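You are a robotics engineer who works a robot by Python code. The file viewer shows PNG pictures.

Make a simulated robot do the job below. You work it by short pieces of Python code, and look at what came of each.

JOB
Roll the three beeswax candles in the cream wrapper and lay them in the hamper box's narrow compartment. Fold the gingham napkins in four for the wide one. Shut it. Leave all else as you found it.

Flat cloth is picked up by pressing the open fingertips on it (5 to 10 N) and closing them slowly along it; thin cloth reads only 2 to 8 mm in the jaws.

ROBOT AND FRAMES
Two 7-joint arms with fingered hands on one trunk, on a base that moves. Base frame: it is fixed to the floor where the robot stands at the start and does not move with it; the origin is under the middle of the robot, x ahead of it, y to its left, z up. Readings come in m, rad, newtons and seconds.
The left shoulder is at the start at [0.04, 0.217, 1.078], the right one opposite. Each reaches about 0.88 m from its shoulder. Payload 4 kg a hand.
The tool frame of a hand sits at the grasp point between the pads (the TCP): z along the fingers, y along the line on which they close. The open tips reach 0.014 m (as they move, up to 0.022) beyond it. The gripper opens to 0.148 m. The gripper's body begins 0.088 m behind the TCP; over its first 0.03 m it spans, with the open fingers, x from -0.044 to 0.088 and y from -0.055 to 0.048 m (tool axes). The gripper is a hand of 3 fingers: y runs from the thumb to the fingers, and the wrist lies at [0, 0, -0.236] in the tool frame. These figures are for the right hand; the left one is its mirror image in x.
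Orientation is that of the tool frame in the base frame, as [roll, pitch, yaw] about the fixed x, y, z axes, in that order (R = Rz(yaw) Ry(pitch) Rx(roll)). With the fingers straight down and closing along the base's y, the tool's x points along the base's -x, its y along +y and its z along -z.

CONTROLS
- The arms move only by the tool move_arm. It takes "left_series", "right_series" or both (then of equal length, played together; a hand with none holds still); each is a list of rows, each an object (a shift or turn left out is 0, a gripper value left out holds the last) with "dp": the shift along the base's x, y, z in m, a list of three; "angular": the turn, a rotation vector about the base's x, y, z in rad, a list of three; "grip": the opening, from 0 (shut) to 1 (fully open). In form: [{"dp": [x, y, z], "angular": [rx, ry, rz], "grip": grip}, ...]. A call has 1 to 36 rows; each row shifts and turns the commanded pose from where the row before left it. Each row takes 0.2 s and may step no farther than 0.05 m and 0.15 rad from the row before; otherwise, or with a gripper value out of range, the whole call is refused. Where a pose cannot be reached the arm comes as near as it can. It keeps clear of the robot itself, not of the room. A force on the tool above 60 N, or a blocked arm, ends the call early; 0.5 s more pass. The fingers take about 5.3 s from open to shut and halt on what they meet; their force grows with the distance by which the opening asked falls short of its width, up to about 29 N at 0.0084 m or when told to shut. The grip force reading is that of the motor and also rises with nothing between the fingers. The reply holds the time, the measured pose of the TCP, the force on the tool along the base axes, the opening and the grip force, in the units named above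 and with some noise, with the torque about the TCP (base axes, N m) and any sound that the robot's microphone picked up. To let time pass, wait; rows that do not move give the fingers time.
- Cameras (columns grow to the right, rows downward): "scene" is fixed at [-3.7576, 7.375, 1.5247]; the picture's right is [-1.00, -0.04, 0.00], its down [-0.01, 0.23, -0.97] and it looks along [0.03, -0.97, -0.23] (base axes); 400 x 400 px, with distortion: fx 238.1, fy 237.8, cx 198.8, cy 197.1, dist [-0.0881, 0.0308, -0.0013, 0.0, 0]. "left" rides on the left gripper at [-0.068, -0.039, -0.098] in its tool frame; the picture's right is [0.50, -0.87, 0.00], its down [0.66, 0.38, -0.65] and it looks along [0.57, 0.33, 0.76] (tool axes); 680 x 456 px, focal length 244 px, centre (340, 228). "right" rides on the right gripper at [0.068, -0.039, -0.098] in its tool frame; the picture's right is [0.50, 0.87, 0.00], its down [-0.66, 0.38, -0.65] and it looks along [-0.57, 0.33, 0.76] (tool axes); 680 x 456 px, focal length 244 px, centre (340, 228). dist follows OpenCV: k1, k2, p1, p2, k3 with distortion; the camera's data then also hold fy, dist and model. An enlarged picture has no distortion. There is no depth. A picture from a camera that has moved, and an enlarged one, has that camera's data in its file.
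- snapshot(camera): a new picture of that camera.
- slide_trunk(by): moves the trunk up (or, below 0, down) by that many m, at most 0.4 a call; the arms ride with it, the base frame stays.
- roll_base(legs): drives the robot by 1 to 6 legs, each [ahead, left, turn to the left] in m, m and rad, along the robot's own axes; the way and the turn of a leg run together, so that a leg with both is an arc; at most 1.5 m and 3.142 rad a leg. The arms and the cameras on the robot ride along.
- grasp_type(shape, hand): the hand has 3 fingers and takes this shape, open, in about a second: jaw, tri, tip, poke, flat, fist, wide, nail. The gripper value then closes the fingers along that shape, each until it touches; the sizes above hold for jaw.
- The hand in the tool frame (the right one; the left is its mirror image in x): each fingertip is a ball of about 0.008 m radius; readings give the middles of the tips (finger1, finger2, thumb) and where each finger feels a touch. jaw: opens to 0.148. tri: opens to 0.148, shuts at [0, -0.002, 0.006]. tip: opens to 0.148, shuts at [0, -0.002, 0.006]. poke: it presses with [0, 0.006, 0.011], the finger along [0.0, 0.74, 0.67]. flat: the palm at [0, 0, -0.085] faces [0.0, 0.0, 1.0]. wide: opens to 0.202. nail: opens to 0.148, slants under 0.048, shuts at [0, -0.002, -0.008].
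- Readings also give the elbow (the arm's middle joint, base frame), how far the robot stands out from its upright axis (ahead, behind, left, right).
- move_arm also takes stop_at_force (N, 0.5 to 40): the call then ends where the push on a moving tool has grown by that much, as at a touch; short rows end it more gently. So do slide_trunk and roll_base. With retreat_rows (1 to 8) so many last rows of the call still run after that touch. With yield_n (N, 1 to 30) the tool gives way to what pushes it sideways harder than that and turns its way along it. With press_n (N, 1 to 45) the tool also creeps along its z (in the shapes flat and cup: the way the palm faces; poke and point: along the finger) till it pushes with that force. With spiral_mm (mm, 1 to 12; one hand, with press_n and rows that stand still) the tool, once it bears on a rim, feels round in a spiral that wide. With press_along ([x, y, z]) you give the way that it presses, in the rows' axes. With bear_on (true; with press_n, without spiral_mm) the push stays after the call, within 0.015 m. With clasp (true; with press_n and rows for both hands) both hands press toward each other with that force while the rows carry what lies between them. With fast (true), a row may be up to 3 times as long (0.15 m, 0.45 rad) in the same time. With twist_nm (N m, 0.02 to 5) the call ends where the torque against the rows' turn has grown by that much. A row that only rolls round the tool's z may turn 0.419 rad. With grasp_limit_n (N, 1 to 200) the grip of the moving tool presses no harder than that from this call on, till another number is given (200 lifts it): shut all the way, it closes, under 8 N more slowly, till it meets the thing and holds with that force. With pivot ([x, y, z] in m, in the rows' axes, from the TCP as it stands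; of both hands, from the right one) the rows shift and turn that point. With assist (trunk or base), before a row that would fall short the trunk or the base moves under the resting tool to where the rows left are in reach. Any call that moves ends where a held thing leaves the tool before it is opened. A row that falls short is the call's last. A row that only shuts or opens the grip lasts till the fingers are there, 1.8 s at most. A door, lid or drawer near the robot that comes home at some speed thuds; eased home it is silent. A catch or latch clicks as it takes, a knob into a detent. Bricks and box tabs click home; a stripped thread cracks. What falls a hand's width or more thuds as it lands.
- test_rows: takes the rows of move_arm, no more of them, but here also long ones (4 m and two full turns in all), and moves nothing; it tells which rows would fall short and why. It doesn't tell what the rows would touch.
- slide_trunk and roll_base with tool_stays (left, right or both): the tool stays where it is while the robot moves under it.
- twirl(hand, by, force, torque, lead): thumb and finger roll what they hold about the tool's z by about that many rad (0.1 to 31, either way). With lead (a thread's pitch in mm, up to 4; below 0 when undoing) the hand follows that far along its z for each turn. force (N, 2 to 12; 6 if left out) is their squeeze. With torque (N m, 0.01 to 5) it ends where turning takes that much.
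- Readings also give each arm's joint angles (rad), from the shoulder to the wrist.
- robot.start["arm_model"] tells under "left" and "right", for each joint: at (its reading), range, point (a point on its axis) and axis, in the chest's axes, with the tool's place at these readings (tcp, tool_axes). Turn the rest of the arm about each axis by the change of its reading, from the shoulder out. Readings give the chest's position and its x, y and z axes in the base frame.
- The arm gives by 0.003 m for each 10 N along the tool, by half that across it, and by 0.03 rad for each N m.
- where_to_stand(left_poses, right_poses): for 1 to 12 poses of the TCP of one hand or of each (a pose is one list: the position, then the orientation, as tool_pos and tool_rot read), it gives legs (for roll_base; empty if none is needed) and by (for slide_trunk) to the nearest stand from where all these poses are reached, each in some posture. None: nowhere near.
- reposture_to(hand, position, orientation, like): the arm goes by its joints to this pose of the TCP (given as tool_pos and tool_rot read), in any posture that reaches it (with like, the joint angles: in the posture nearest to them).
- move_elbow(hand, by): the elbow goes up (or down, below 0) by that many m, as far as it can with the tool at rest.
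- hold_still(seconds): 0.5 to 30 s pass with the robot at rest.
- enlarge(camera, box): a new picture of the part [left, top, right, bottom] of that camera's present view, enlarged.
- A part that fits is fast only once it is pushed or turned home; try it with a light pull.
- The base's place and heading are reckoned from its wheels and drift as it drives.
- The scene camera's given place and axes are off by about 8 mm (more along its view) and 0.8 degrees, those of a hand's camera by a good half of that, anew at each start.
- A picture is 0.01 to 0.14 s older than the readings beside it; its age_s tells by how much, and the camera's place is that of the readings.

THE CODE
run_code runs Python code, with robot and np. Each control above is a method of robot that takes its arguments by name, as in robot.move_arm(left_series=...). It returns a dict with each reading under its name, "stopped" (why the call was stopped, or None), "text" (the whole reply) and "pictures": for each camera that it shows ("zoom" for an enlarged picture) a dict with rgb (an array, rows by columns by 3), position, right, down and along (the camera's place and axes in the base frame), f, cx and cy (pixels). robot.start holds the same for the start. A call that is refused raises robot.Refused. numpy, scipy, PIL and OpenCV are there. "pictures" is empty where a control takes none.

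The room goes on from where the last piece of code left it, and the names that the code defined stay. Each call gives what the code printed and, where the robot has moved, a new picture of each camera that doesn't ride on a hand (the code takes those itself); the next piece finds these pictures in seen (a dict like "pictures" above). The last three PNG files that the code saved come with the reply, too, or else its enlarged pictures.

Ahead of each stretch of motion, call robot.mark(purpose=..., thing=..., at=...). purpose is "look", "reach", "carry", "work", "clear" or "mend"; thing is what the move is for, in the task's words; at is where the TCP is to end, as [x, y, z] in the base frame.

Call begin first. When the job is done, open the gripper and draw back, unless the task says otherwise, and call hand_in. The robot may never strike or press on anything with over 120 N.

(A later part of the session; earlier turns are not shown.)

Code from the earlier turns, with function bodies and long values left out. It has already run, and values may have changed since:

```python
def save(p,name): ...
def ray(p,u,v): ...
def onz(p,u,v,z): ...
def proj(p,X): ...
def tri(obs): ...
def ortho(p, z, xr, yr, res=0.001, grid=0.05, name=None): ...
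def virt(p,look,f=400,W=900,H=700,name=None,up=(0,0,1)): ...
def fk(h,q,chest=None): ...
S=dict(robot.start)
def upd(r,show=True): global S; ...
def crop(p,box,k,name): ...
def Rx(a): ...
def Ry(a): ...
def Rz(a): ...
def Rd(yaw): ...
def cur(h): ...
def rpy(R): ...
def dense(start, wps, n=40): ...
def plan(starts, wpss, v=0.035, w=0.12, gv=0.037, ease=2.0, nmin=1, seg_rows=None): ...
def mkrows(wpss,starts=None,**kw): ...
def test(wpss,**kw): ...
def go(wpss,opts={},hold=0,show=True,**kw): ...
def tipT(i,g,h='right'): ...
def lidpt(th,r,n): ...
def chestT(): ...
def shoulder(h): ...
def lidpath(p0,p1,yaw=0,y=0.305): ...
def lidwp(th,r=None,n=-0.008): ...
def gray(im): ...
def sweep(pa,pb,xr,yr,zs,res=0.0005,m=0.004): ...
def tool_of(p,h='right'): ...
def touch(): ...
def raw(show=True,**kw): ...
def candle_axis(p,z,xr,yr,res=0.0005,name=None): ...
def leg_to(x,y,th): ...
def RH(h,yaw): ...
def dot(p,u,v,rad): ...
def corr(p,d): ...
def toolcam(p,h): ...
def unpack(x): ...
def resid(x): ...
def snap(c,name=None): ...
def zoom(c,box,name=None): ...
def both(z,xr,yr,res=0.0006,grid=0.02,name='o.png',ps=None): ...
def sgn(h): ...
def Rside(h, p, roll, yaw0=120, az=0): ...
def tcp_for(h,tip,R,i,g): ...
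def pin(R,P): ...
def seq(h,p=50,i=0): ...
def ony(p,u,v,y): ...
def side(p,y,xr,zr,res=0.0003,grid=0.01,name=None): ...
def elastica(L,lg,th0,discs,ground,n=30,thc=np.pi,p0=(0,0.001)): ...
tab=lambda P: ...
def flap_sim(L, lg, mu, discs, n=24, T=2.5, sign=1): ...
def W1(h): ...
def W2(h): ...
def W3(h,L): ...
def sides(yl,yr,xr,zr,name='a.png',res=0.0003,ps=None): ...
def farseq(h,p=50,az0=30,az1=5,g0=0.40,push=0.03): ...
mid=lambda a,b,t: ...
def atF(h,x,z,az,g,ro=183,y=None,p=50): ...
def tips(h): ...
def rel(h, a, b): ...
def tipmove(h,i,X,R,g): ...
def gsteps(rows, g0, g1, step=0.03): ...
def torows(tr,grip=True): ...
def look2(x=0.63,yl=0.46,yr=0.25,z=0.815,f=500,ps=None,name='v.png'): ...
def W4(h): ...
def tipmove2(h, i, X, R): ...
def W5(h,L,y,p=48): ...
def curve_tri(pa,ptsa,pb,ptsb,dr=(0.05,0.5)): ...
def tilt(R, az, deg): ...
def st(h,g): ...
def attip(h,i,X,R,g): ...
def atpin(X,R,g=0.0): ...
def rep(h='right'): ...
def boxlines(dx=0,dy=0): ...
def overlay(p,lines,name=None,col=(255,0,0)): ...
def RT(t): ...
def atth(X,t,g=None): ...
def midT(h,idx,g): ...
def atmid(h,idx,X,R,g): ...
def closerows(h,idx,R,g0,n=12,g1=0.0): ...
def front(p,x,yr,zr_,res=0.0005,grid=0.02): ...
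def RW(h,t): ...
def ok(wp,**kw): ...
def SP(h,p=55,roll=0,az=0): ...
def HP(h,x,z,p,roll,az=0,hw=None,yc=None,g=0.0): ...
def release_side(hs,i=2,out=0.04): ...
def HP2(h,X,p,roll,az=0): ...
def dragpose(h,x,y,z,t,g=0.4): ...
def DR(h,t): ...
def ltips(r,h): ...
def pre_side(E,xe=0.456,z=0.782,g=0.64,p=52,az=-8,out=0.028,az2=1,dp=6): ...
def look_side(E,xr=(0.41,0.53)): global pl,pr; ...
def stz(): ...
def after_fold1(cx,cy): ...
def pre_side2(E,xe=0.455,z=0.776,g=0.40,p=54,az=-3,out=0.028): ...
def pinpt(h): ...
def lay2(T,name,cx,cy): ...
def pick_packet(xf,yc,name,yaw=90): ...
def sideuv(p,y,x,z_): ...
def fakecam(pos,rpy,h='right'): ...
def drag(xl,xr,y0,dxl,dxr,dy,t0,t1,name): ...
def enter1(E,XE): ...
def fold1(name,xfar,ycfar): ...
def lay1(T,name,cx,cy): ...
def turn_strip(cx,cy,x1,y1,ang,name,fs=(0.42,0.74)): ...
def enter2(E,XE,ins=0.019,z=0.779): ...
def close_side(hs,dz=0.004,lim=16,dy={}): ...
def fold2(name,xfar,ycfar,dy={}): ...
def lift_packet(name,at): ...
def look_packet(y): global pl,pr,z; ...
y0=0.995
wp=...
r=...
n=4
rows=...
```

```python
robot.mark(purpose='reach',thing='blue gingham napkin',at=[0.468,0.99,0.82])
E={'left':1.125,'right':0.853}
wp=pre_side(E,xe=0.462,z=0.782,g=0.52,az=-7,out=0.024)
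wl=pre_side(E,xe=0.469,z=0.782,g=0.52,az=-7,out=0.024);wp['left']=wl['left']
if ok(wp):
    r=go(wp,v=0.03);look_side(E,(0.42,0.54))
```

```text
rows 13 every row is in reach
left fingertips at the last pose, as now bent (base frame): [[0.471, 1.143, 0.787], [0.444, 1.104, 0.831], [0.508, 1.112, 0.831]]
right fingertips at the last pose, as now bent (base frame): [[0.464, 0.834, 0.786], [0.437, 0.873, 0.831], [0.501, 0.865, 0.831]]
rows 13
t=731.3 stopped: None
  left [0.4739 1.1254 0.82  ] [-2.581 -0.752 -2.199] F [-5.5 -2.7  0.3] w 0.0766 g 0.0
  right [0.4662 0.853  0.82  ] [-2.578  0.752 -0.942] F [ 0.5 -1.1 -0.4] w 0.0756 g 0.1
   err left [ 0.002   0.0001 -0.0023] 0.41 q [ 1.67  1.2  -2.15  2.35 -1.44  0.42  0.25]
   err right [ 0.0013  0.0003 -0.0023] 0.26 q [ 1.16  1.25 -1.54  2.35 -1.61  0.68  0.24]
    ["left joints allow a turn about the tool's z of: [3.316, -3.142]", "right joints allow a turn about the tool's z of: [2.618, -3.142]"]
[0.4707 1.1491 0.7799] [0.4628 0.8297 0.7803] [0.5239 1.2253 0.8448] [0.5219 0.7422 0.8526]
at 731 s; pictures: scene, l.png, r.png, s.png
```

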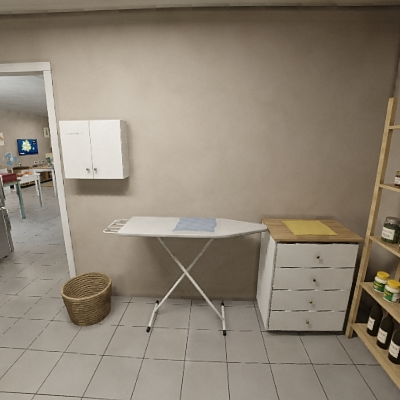

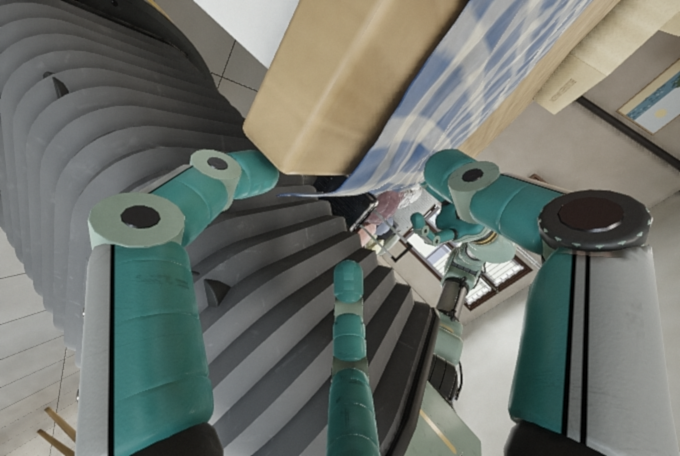

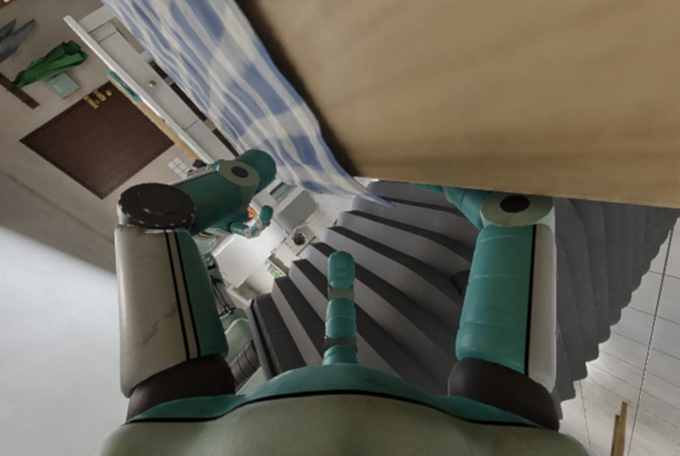

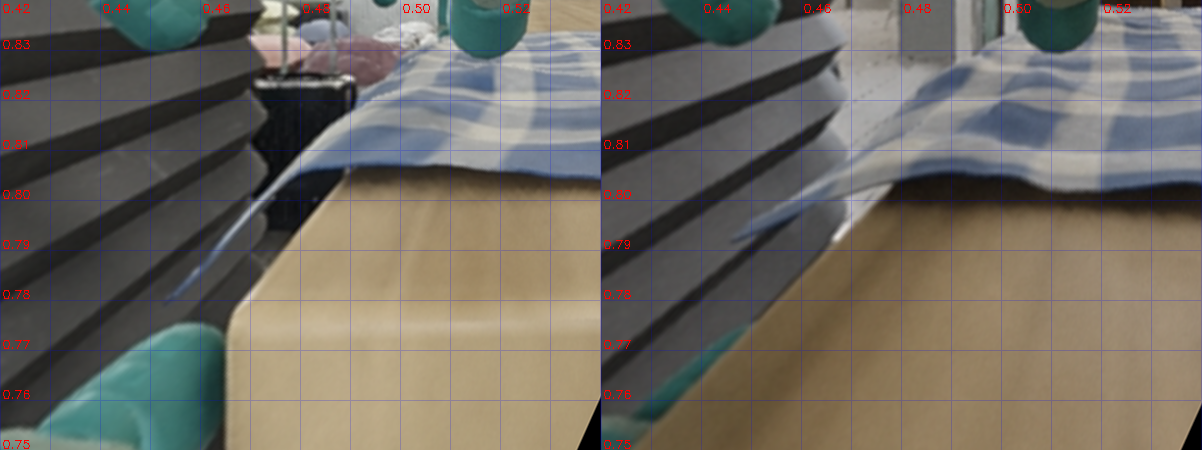

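```python
wp=enter1(E,{'left':0.463,'right':0.461})
wp['left'][0]=attip('left',0,(0.4705,E['left']-0.016,0.779),SP('left',52,0,-8),0.48)
if ok(wp):
    r=go(wp,v=0.015);look_side(E,(0.42,0.54))
```

```text
rows 7 every row is in reach
left fingertips at the last pose, as now bent (base frame): [[0.462, 1.111, 0.793], [0.428, 1.064, 0.847], [0.507, 1.075, 0.847]]
right fingertips at the last pose, as now bent (base frame): [[0.46, 0.866, 0.793], [0.427, 0.913, 0.846], [0.505, 0.902, 0.847]]
rows 8
t=733.5 stopped: None
  left [0.4658 1.0883 0.8326] [-2.567 -0.751 -2.187] F [-4.9 -2.8  0. ] w 0.0521 g 0.0
  right [0.4634 0.8892 0.833 ] [-2.573  0.75  -0.958] F [ 0.6 -0.4 -1. ] w 0.0528 g 0.0
   err left [ 0.0005 -0.0003 -0.0004] 0.23 q [ 1.59  1.13 -2.05  2.44 -1.92  0.42  0.8 ]
   err right [ 0.0001 -0.0002  0.    ] 0.07 q [ 1.2   1.16 -1.56  2.43 -1.86  0.68  0.58]
    ["left joints allow a turn about the tool's z of: [4.712, -2.269]", "right joints allow a turn about the tool's z of: [2.443, -4.538]"]
[0.4626 1.1044 0.8014] [0.4614 0.8728 0.8022] [0.5134 1.1893 0.8574] [0.5167 0.7775 0.8658]
at 734 s; pictures: scene, l.png, r.png, s.png
```

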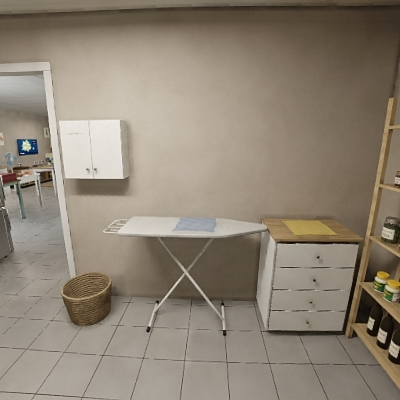

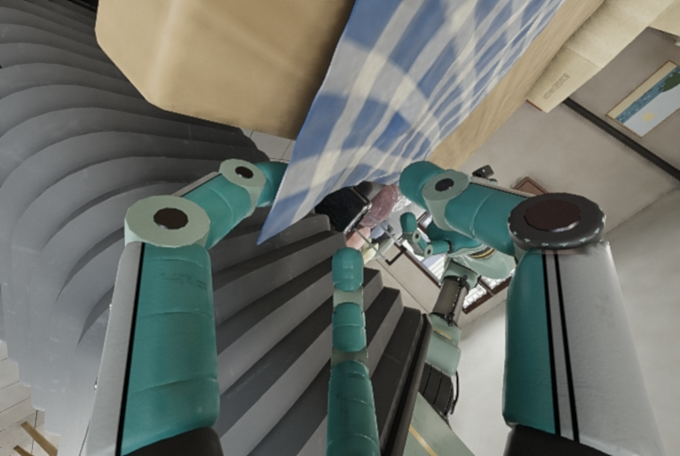

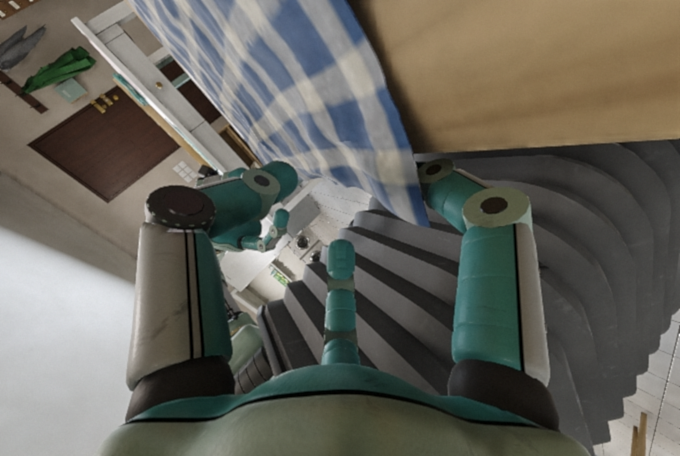

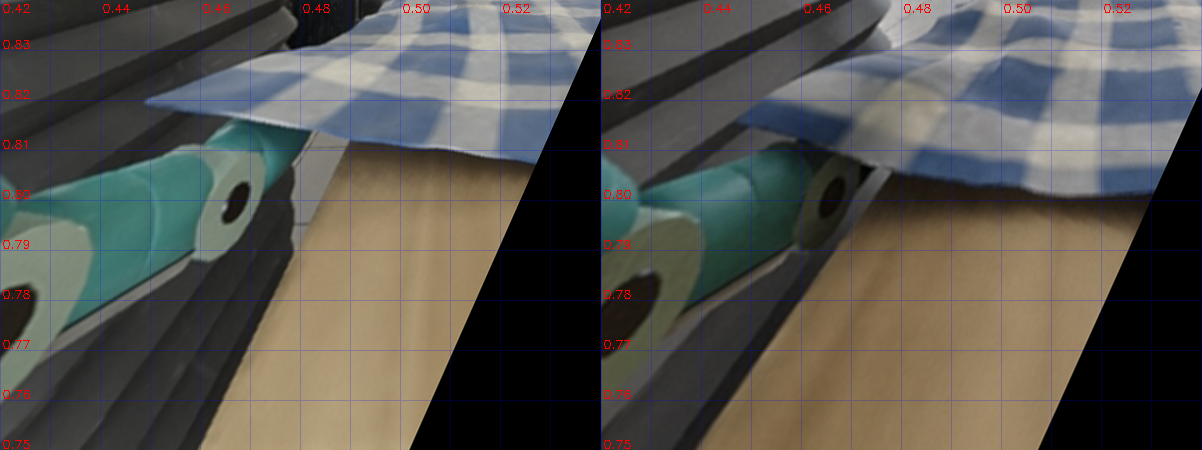

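```python
fold1('blue gingham napkin',0.728,0.98)
pl=snap('left','l.png');pr=snap('right','r.png')
ps=both(0.803,(0.54,0.80),(0.80,1.16),res=0.0005,ps={'left':pl,'right':pr})
```

```text
rows 14
t=737.4 stopped: None
  left [0.4632 1.1041 0.8155] [-2.567 -0.751 -2.187] F [-4.8 -3.8  1. ] w 0.0091 g 15.8
  right [0.4625 0.8735 0.8155] [-2.573  0.751 -0.956] F [ 0.6 -0.1 -0.3] w 0.0 g 15.9
   err left [ 0.0001 -0.0002  0.0001] 0.0 q [ 1.58  1.17 -2.1   2.41 -1.83  0.38  0.65]
   err right [ 0.0006  0.0005 -0.0007] 0.13 q [ 1.16  1.2  -1.58  2.39 -1.79  0.64  0.46]
    ["left joints allow a turn about the tool's z of: [4.189, -2.443]", "right joints allow a turn about the tool's z of: [2.618, -3.491]"]
w 0.0091 g 15.8 F [-4.8, -3.8, 1.0] tips [[-0.0074, 0.0037, 0.0036], [0.0058, 0.0022, 0.003], [0.0004, -0.0092, 0.0046]] [] [0.8068 0.8167 0.8166]
w 0.0 g 15.9 F [0.6, -0.1, -0.3] tips [[0.0094, 0.0048, 0.008], [-0.0061, 0.0037, 0.0077], [-0.0012, -0.0056, 0.0072]] [] [0.8023 0.8135 0.8141]
{'left': array([0.4639, 1.0994, 0.8118]), 'right': array([0.4631, 0.8782, 0.8118])}
rows 19 every row is in reach
left fingertips at the last pose, as now bent (base frame): [[0.682, 1.089, 0.872], [0.696, 1.091, 0.872], [0.69, 1.099, 0.863]]
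right fingertips at the last pose, as now bent (base frame): [[0.68, 0.875, 0.87], [0.695, 0.874, 0.87], [0.689, 0.866, 0.863]]
rows 21
t=742.2 stopped: None
  left [0.691  1.0951 0.8721] [ 2.354 -0.002 -0.003] F [-4.8 -2.5  0.7] w 0.0084 g 16.1
  right [0.69   0.8659 0.8717] [2.356 0.002 3.142] F [ 0.4 -0.2 -0.2] w 0.0 g 15.9
   err left [ 0.0004 -0.0001 -0.0001] 0.24 q [ 1.77  0.7  -2.04  1.49 -0.84  0.96  1.62]
   err right [ 0.0002 -0.0006 -0.0005] 0.12 q [ 1.49  0.75 -1.56  1.45 -1.3   1.25  1.72]
    ["left joints allow a turn about the tool's z of: [4.712, -1.745]", "right joints allow a turn about the tool's z of: [1.745, -4.712]"]
at 742 s; pictures: scene, l.png, r.png, o.png
```

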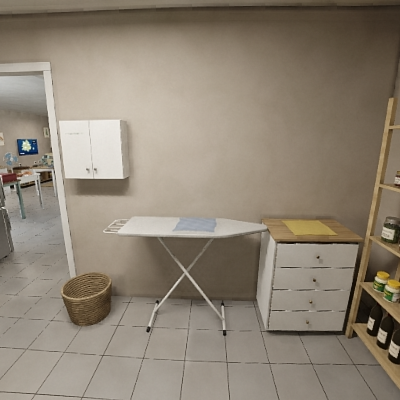

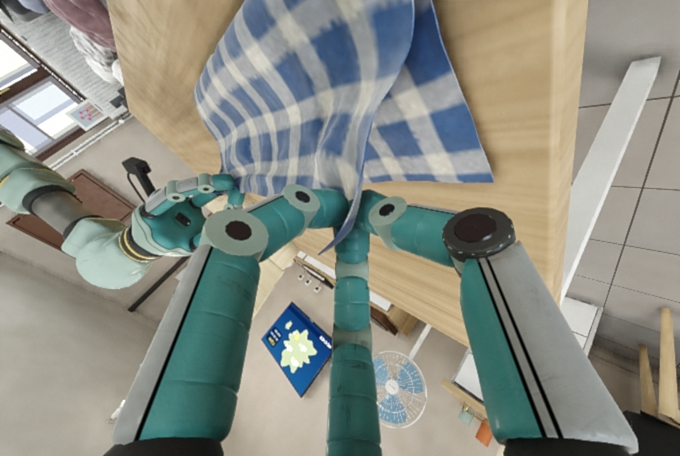

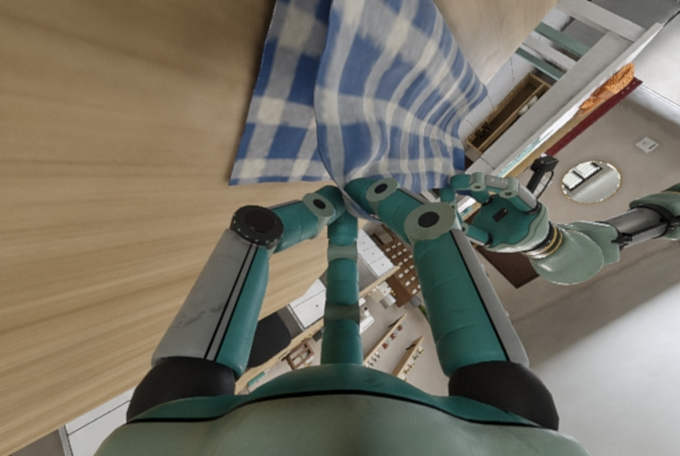

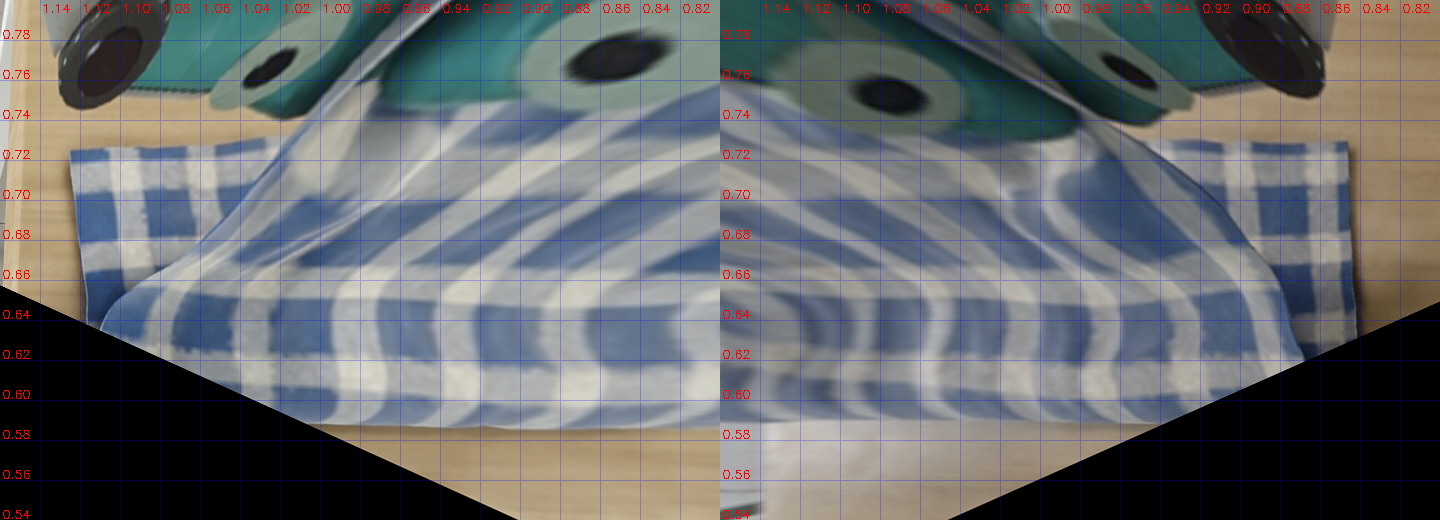

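```python
lay1({'left':(0.708,1.097),'right':(0.714,0.875)},'blue gingham napkin',0.66,0.986)
pl=snap('left','l.png');pr=snap('right','r.png')
ps=both(0.807,(0.54,0.78),(0.80,1.18),res=0.0005,ps={'left':pl,'right':pr})
```

```text
rows 4 every row is in reach
left fingertips at the last pose, as now bent (base frame): [[0.699, 1.095, 0.837], [0.713, 1.098, 0.836], [0.707, 1.104, 0.828]]
right fingertips at the last pose, as now bent (base frame): [[0.703, 0.879, 0.834], [0.718, 0.878, 0.835], [0.713, 0.872, 0.828]]
rows 6
t=744.2 stopped: None
  left [0.7078 1.1016 0.8362] [2.354 0.    0.005] F [-4.4 -2.5  0.7] w 0.0084 g 16.4
  right [0.7132 0.8713 0.8365] [2.356 0.003 3.142] F [-0.2 -0.2 -0.3] w 0.0 g 16.0
   err left [-0.0002  0.0004 -0.    ] 0.31 q [ 1.68  0.67 -2.03  1.38 -0.83  0.98  1.53]
   err right [-0.0008  0.0005  0.0003] 0.17 q [ 1.43  0.67 -1.56  1.31 -1.29  1.25  1.62]
    ["left joints allow a turn about the tool's z of: [4.712, -1.92]", "right joints allow a turn about the tool's z of: [1.396, -4.538]"]
rows 19 every row is in reach
left fingertips at the last pose, as now bent (base frame): [[0.56, 1.159, 0.917], [0.573, 1.155, 0.92], [0.573, 1.165, 0.914]]
right fingertips at the last pose, as now bent (base frame): [[0.649, 0.954, 0.898], [0.662, 0.962, 0.899], [0.662, 0.952, 0.898]]
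rows 19
t=749.0 stopped: None
  left [0.5695 1.1616 0.9205] [ 2.73  -0.271 -0.464] F [-2.2 -0.9  0.3] w 0.0597 g 0.1
  right [0.6603 0.9568 0.9058] [ 3.053  0.047 -2.627] F [ 1.6  0.3 -0.1] w 0.0735 g 0.1
   err left [-0.0005  0.0006  0.0005] 0.17 q [ 2.17  0.92 -2.2   2.06 -1.31  1.03  1.64]
   err right [0.0003 0.0008 0.0008] 0.51 q [ 1.88  0.28 -1.86  1.49 -1.66  1.56  1.7 ]
    ["left joints allow a turn about the tool's z of: [4.538, -1.571]", "right joints allow a turn about the tool's z of: [1.396, -4.538]"]
at 749 s; pictures: scene, l.png, r.png, o.png
```

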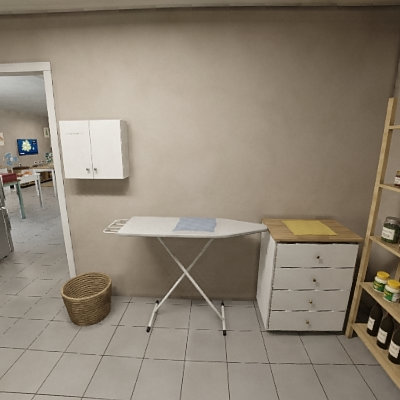

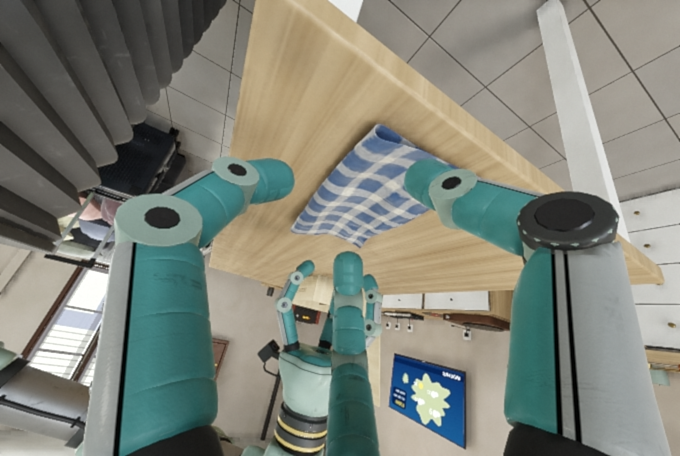

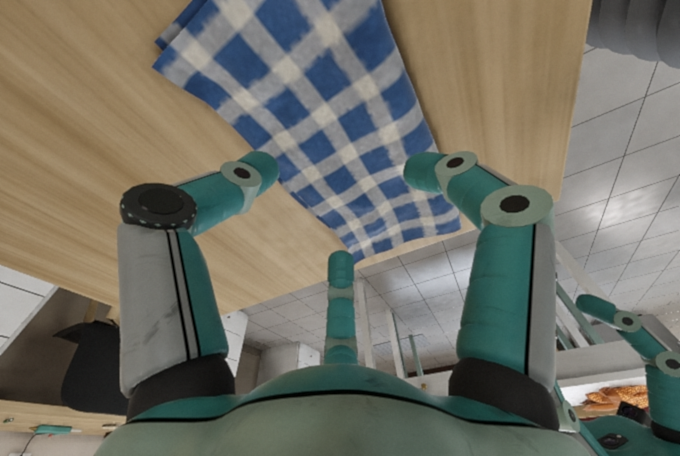

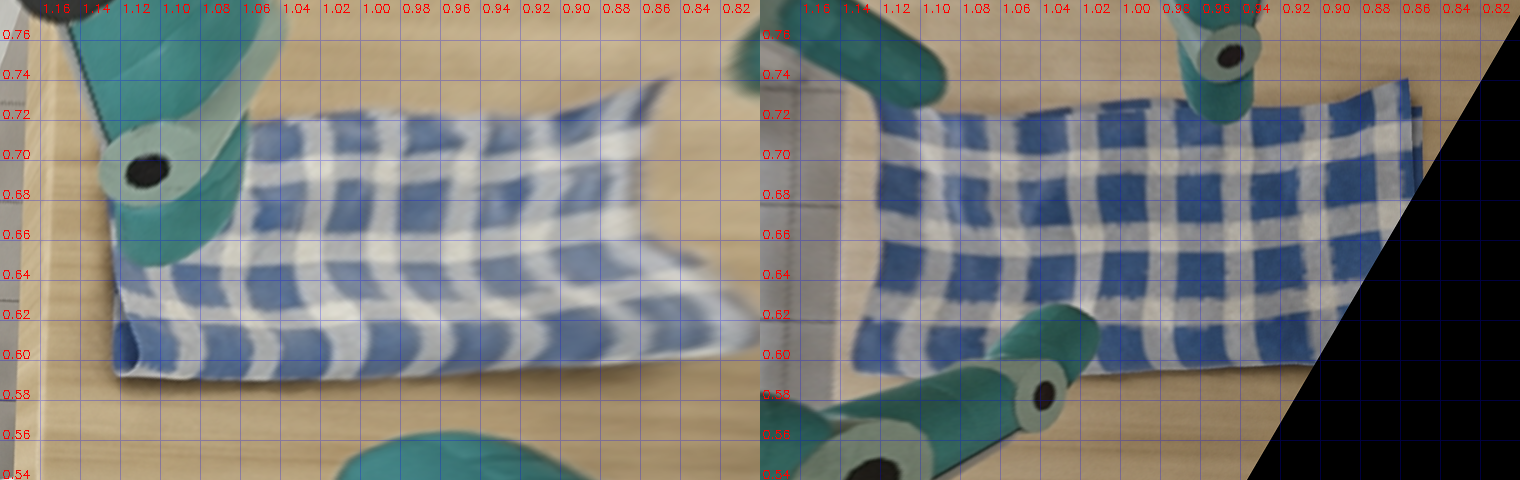

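```python
turn_strip(0.660,0.985,0.578,0.988,91,'blue gingham napkin',fs=(0.3,0.66))
pl=snap('left','l.png');pr=snap('right','r.png')
ps=both(0.803,(0.40,0.76),(0.86,1.13),res=0.0005,ps={'left':pl,'right':pr})
```

```text
rows 18 every row is in reach
right fingertips at the last pose, as now bent (base frame): [[0.578, 0.942, 0.813], [0.538, 1.008, 0.813], [0.616, 1.01, 0.813]]
rows 6
t=751.3 stopped: None
  left [0.5688 1.1615 0.9201] [ 2.73  -0.271 -0.464] F [-2.7 -1.3  0.2] w 0.0597 g 0.1
  right [0.6594 0.9836 0.8196] [-3.138  0.    -2.616] F [1.2 0.9 0.5] w 0.0735 g 0.1
   err right [-0.0006 -0.0014  0.0001] 0.24 q [ 1.76  0.14 -1.95  1.42 -1.76  1.5   1.8 ]
    ["right joints allow a turn about the tool's z of: [1.222, -4.712]"]
24
t=756.7 stopped: None
  left [0.5687 1.1614 0.9201] [ 2.73  -0.271 -0.464] F [-2.8 -1.6  0.1] w 0.0597 g 0.0
  right [0.5786 0.9871 0.8158] [-3.14   0.003 -1.025] F [2.8 1.  7. ] w 0.0745 g 0.0
w 0.0745 g 0.0 F [2.8, 1.0, 7.0] tips [[0.0406, 0.0233, 0.0066], [-0.0392, 0.0219, 0.006], [0.0, -0.0447, 0.0059]] [] [0.809  0.8099 0.81  ]
at 757 s; pictures: scene, l.png, r.png, o.png
```

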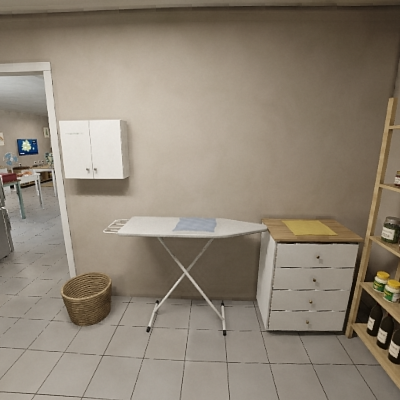

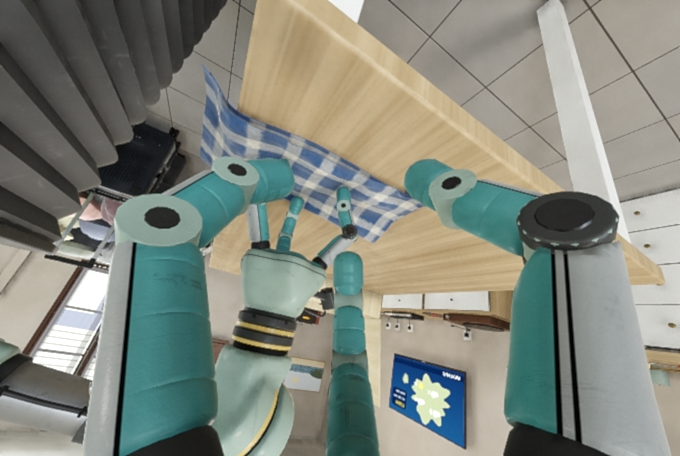

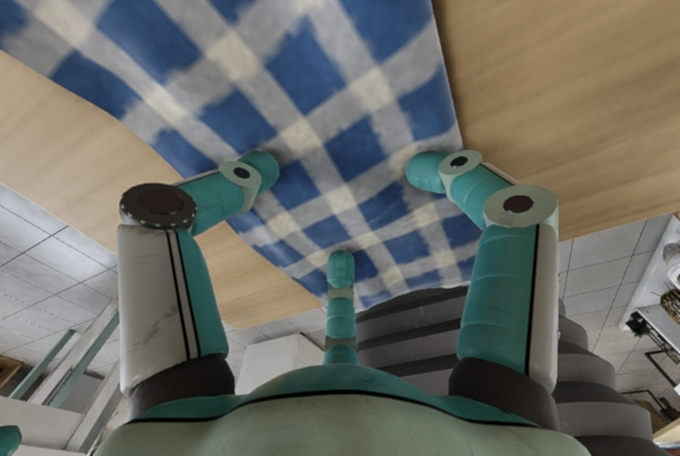

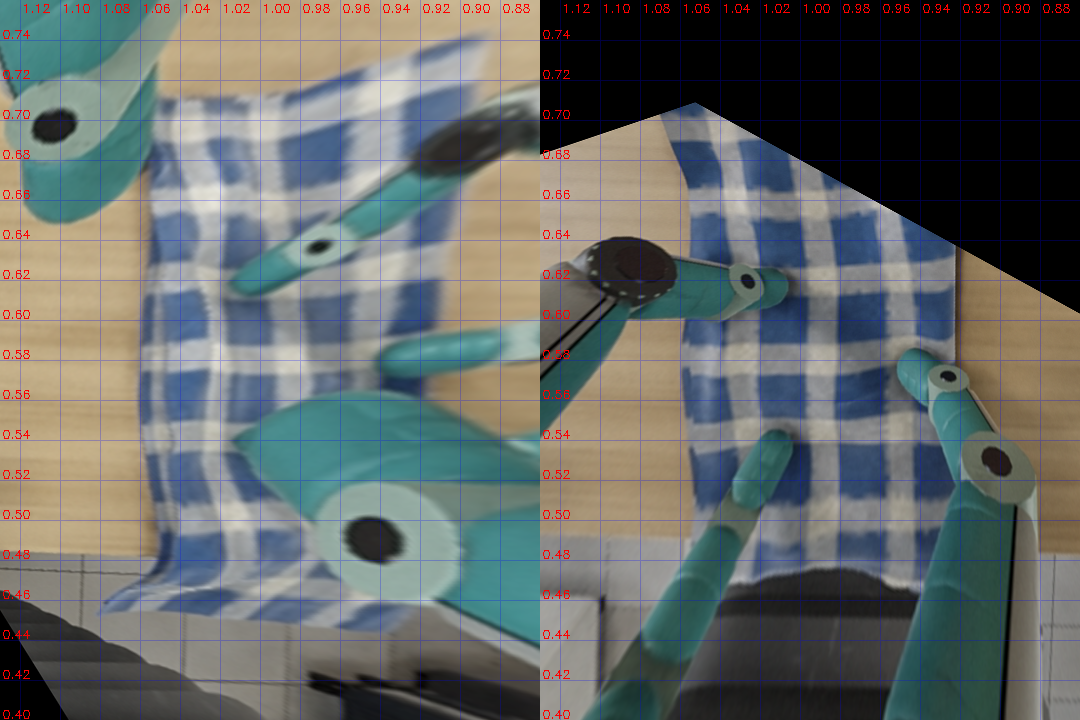

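```python
robot.mark(purpose='reach',thing='blue gingham napkin',at=[0.465,0.987,0.82])
E={'left':1.052,'right':0.921}
wp=pre_side2(E,xe=0.4625,z=0.776,g=0.43)
wp['left']=pre_side2(E,xe=0.467,z=0.776,g=0.43)['left']
if ok(wp):
    r=go(wp,v=0.03);look_side(E,(0.42,0.54))
```

```text
rows 17 every row is in reach
left fingertips at the last pose, as now bent (base frame): [[0.467, 1.079, 0.778], [0.436, 1.043, 0.824], [0.501, 1.047, 0.824]]
right fingertips at the last pose, as now bent (base frame): [[0.461, 0.889, 0.768], [0.425, 0.931, 0.823], [0.502, 0.927, 0.823]]
rows 17
t=761.5 stopped: None
  left [0.4683 1.0611 0.8122] [-2.532 -0.775 -2.299] F [-5.  -3.4  0.7] w 0.0636 g 0.0
  right [0.4627 0.9115 0.8094] [-2.543  0.775 -0.846] F [ 0.5 -0.7 -0.2] w 0.0633 g 0.2
   err right [-0.0008 -0.     -0.0023] 0.28 q [ 1.34  1.06 -1.81  2.35 -1.74  0.51  0.47]
   err left [ 0.0003 -0.0004  0.0005] 0.29 q [ 1.59  1.   -2.13  2.36 -1.82  0.29  0.72]
    ["left joints allow a turn about the tool's z of: [4.887, -2.443]", "right joints allow a turn about the tool's z of: [2.618, -4.887]"]
[0.4676 1.0801 0.7759] [0.4616 0.8922 0.7735] [0.5243 1.1584 0.8338] [0.526  0.804  0.8387]
at 762 s; pictures: scene, l.png, r.png, s.png
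```

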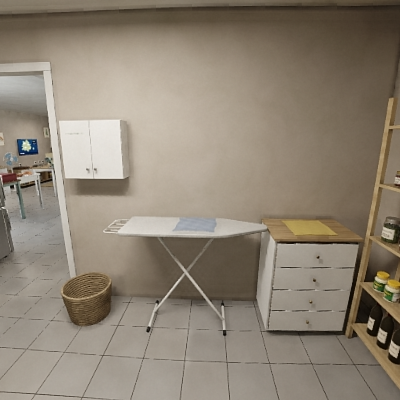

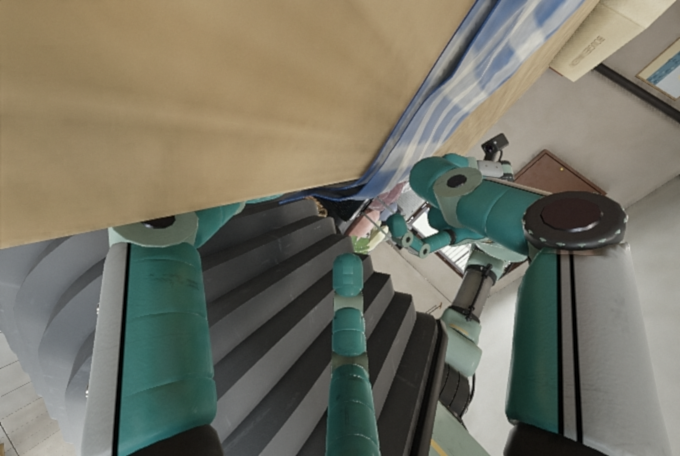

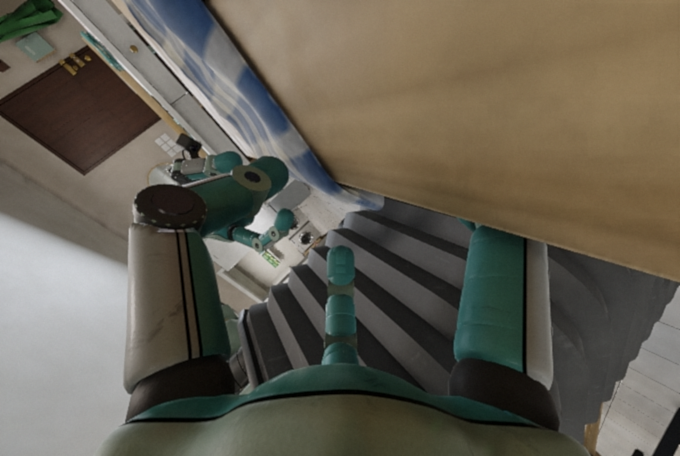

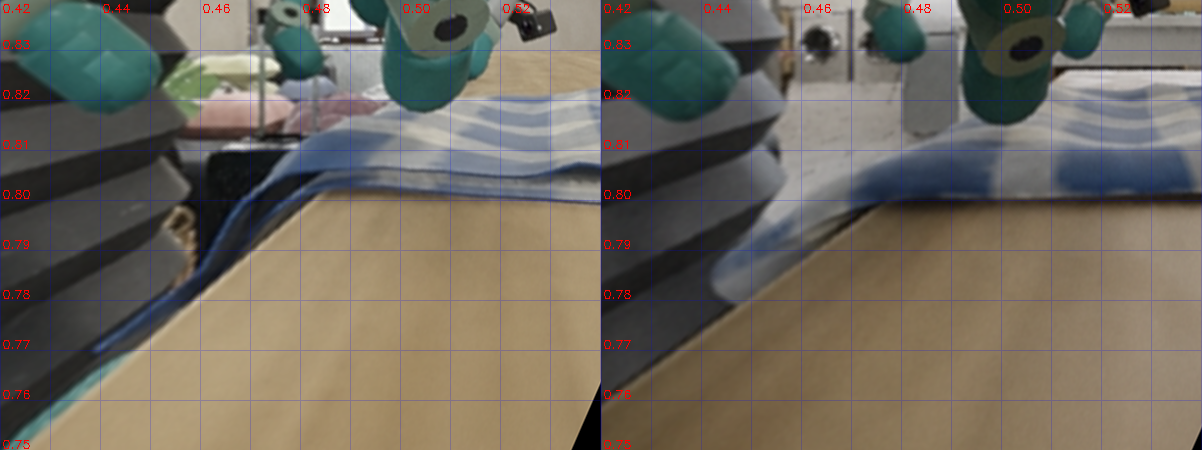

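```python
wp=enter2(E,{'left':0.4645,'right':0.460},ins=0.020)
wp['left'][0]=attip('left',0,(0.4695,E['left']-0.015,0.776),SP('left',54,0,-3),0.40)
wp['right'][0]=attip('right',0,(0.4635,E['right']+0.015,0.776),SP('right',54,0,-3),0.40)
if ok(wp):
    r=go(wp,v=0.015);look_side(E,(0.42,0.54))
```

```text
rows 6 every row is in reach
left fingertips at the last pose, as now bent (base frame): [[0.465, 1.037, 0.795], [0.432, 1.0, 0.843], [0.501, 1.003, 0.844]]
right fingertips at the last pose, as now bent (base frame): [[0.459, 0.936, 0.795], [0.427, 0.972, 0.843], [0.496, 0.969, 0.843]]
rows 7
t=763.5 stopped: None
  left [0.465  1.0179 0.8317] [-2.532 -0.775 -2.299] F [-4.7 -3.2  0.3] w 0.0469 g 0.0
  right [0.4614 0.9547 0.8307] [-2.543  0.775 -0.855] F [ 0.9 -0.7 -0.9] w 0.0465 g 0.2
   err left [-0.0002 -0.0004  0.0005] 0.29 q [ 1.48  0.91 -1.92  2.41 -2.15  0.46  1.05]
   err right [ 0.0007 -0.     -0.0005] 0.36 q [ 1.32  0.94 -1.71  2.4  -2.03  0.59  0.83]
    ["left joints allow a turn about the tool's z of: [4.887, -3.316]", "right joints allow a turn about the tool's z of: [3.316, -4.887]"]
[0.4646 1.0304 0.8038] [0.4599 0.9409 0.802 ] [0.5211 1.1151 0.8534] [0.5237 0.8466 0.8599]
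at 763 s; pictures: scene, l.png, r.png, s.png
```

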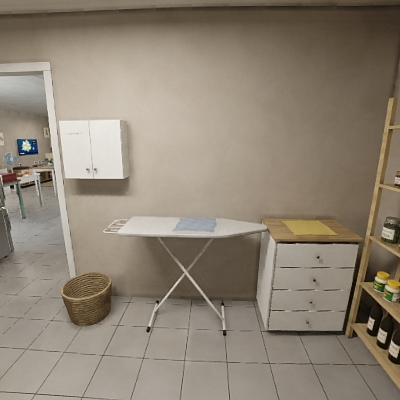

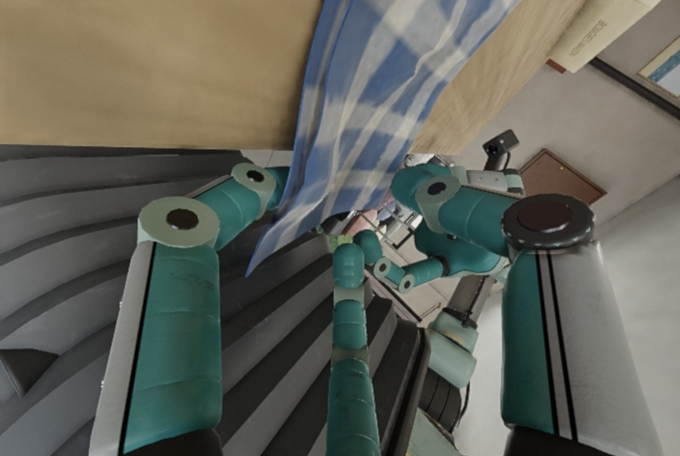

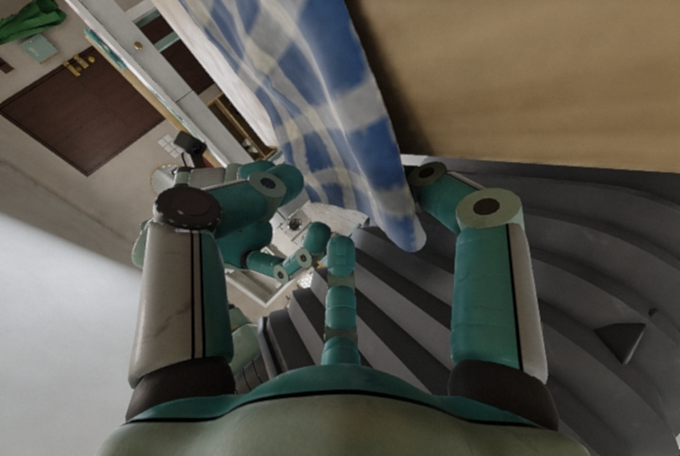

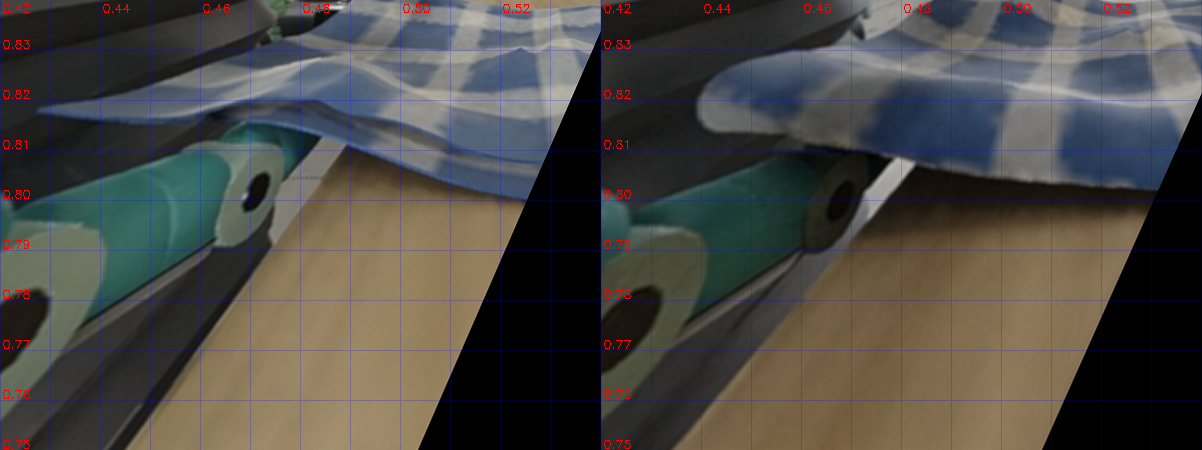

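```python
fold2('blue gingham napkin',0.71,0.986)
pl=snap('left','l.png');pr=snap('right','r.png')
ps=both(0.805,(0.54,0.78),(0.86,1.12),res=0.0005,ps={'left':pl,'right':pr})
```

```text
rows 13
t=766.6 stopped: None
  left [0.4656 1.0296 0.8177] [-2.532 -0.775 -2.299] F [-4.6 -4.6  0.7] w 0.0061 g 15.8
  right [0.4606 0.9412 0.8168] [-2.543  0.775 -0.855] F [ 0.5  0.7 -0.3] w 0.0082 g 16.2
   err left [ 0.0006 -0.001  -0.0001] 0.0 q [ 1.47  0.94 -1.96  2.39 -2.11  0.41  0.98]
   err right [0.0002 0.0004 0.0008] 0.0 q [ 1.3   0.98 -1.74  2.38 -1.97  0.56  0.74]
    ["left joints allow a turn about the tool's z of: [4.887, -3.491]", "right joints allow a turn about the tool's z of: [2.443, -4.887]"]
w 0.0061 g 15.8 F [-4.6, -4.6, 0.7] tips [[-0.0087, 0.0064, 0.0053], [0.0063, 0.0005, 0.0027], [0.0005, -0.0075, 0.0045]] [] [0.8059 0.8203 0.8185]
w 0.0082 g 16.2 F [0.5, 0.7, -0.3] tips [[0.0078, 0.0045, 0.0044], [-0.0053, 0.0008, 0.0022], [0.0, -0.0083, 0.0036]] [] [0.8069 0.8189 0.818 ]
{'left': array([0.4659, 1.0247, 0.8142]), 'right': array([0.4609, 0.946 , 0.8133])}
rows 20 every row is in reach
left fingertips at the last pose, as now bent (base frame): [[0.663, 1.023, 0.877], [0.678, 1.028, 0.875], [0.672, 1.034, 0.868]]
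right fingertips at the last pose, as now bent (base frame): [[0.664, 0.948, 0.876], [0.678, 0.944, 0.874], [0.672, 0.939, 0.867]]
rows 21
t=771.4 stopped: None
  left [0.6725 1.03   0.8765] [2.351 0.003 0.002] F [-4.1 -2.5  0.7] w 0.0059 g 15.7
  right [0.6719 0.9423 0.8756] [2.356 0.003 3.14 ] F [ 0.2 -0.1 -0.2] w 0.0084 g 16.1
   err left [-0.0003  0.0005  0.0003] 0.36 q [ 1.71  0.64 -1.9   1.6  -1.03  0.87  1.92]
   err right [-0.0005 -0.0001 -0.0006] 0.19 q [ 1.57  0.65 -1.68  1.58 -1.26  1.03  1.97]
    ["left joints allow a turn about the tool's z of: [4.887, -1.745]", "right joints allow a turn about the tool's z of: [1.745, -4.887]"]
at 771 s; pictures: scene, l.png, r.png, o.png
```

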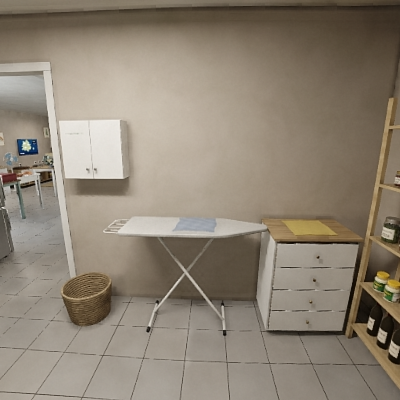

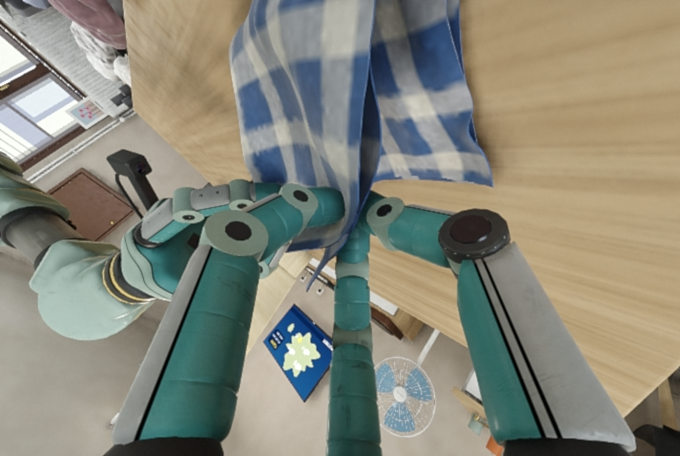

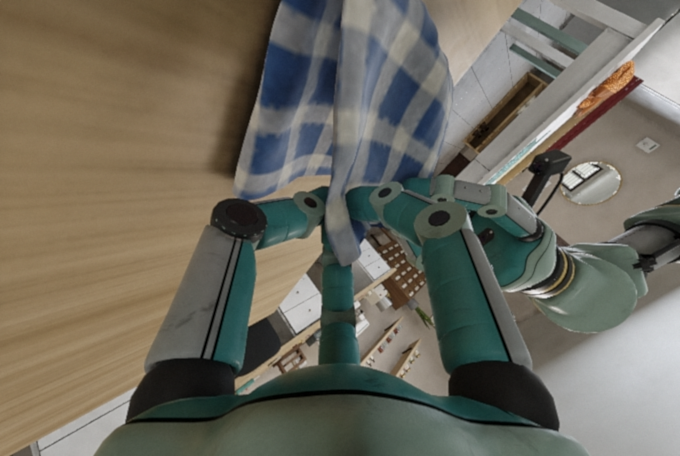

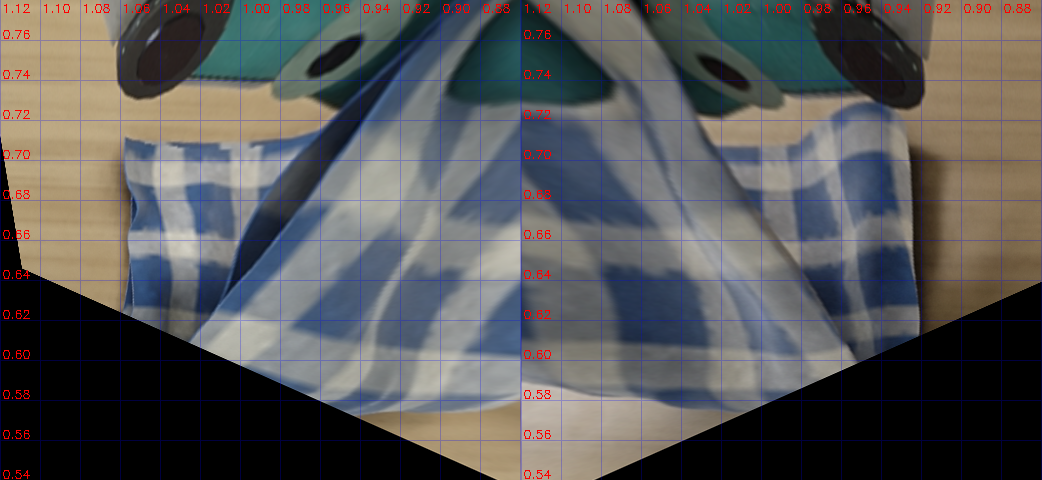

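```python
lay2({'left':(0.685,1.029),'right':(0.687,0.950)},'blue gingham napkin',0.574,0.988)
pl=snap('left','l.png');pr=snap('right','r.png')
ps=both(0.812,(0.52,0.76),(0.87,1.11),res=0.0005,ps={'left':pl,'right':pr})
```

```text
rows 4 every row is in reach
left fingertips at the last pose, as now bent (base frame): [[0.676, 1.026, 0.84], [0.691, 1.031, 0.838], [0.685, 1.036, 0.831]]
right fingertips at the last pose, as now bent (base frame): [[0.68, 0.952, 0.84], [0.693, 0.947, 0.837], [0.687, 0.942, 0.831]]
rows 5
t=772.7 stopped: None
  left [0.6856 1.0331 0.8387] [2.36  0.004 0.   ] F [-3.9 -3.5  0.7] w 0.0059 g 15.7
  right [0.6871 0.9455 0.8392] [2.356 0.003 3.14 ] F [ 0.4 -0.8 -0.2] w 0.0084 g 15.7
   err left [ 0.0006 -0.0001 -0.0005] 0.32 q [ 1.63  0.61 -1.9   1.51 -1.03  0.87  1.85]
   err right [ 0.0001 -0.0003 -0.    ] 0.19 q [ 1.5   0.6  -1.68  1.48 -1.26  1.02  1.89]
    ["left joints allow a turn about the tool's z of: [4.887, -1.745]", "right joints allow a turn about the tool's z of: [1.222, -4.887]"]
rows 23 every row is in reach
left fingertips at the last pose, as now bent (base frame): [[0.603, 1.136, 0.911], [0.618, 1.134, 0.915], [0.617, 1.142, 0.909]]
right fingertips at the last pose, as now bent (base frame): [[0.576, 0.949, 0.905], [0.586, 0.959, 0.908], [0.591, 0.95, 0.905]]
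rows 23
t=778.5 stopped: None
  left [0.6135 1.139  0.9154] [ 2.725 -0.27  -0.471] F [-2.4 -0.9  0.2] w 0.0587 g 0.0
  right [0.5841 0.9522 0.9104] [ 3.074  0.152 -1.96 ] F [ 1.4  0.6 -0.4] w 0.049 g 0.0
   err left [-0.0005  0.001   0.0004] 0.5 q [ 1.99  0.84 -2.02  1.89 -1.36  1.12  1.59]
   err right [ 0.0001 -0.0008  0.0004] 0.56 q [ 1.94  0.41 -1.85  1.85 -1.65  1.42  1.32]
    ["left joints allow a turn about the tool's z of: [4.538, -1.571]", "right joints allow a turn about the tool's z of: [1.745, -4.189]"]
at 779 s; pictures: scene, l.png, r.png, o.png
```

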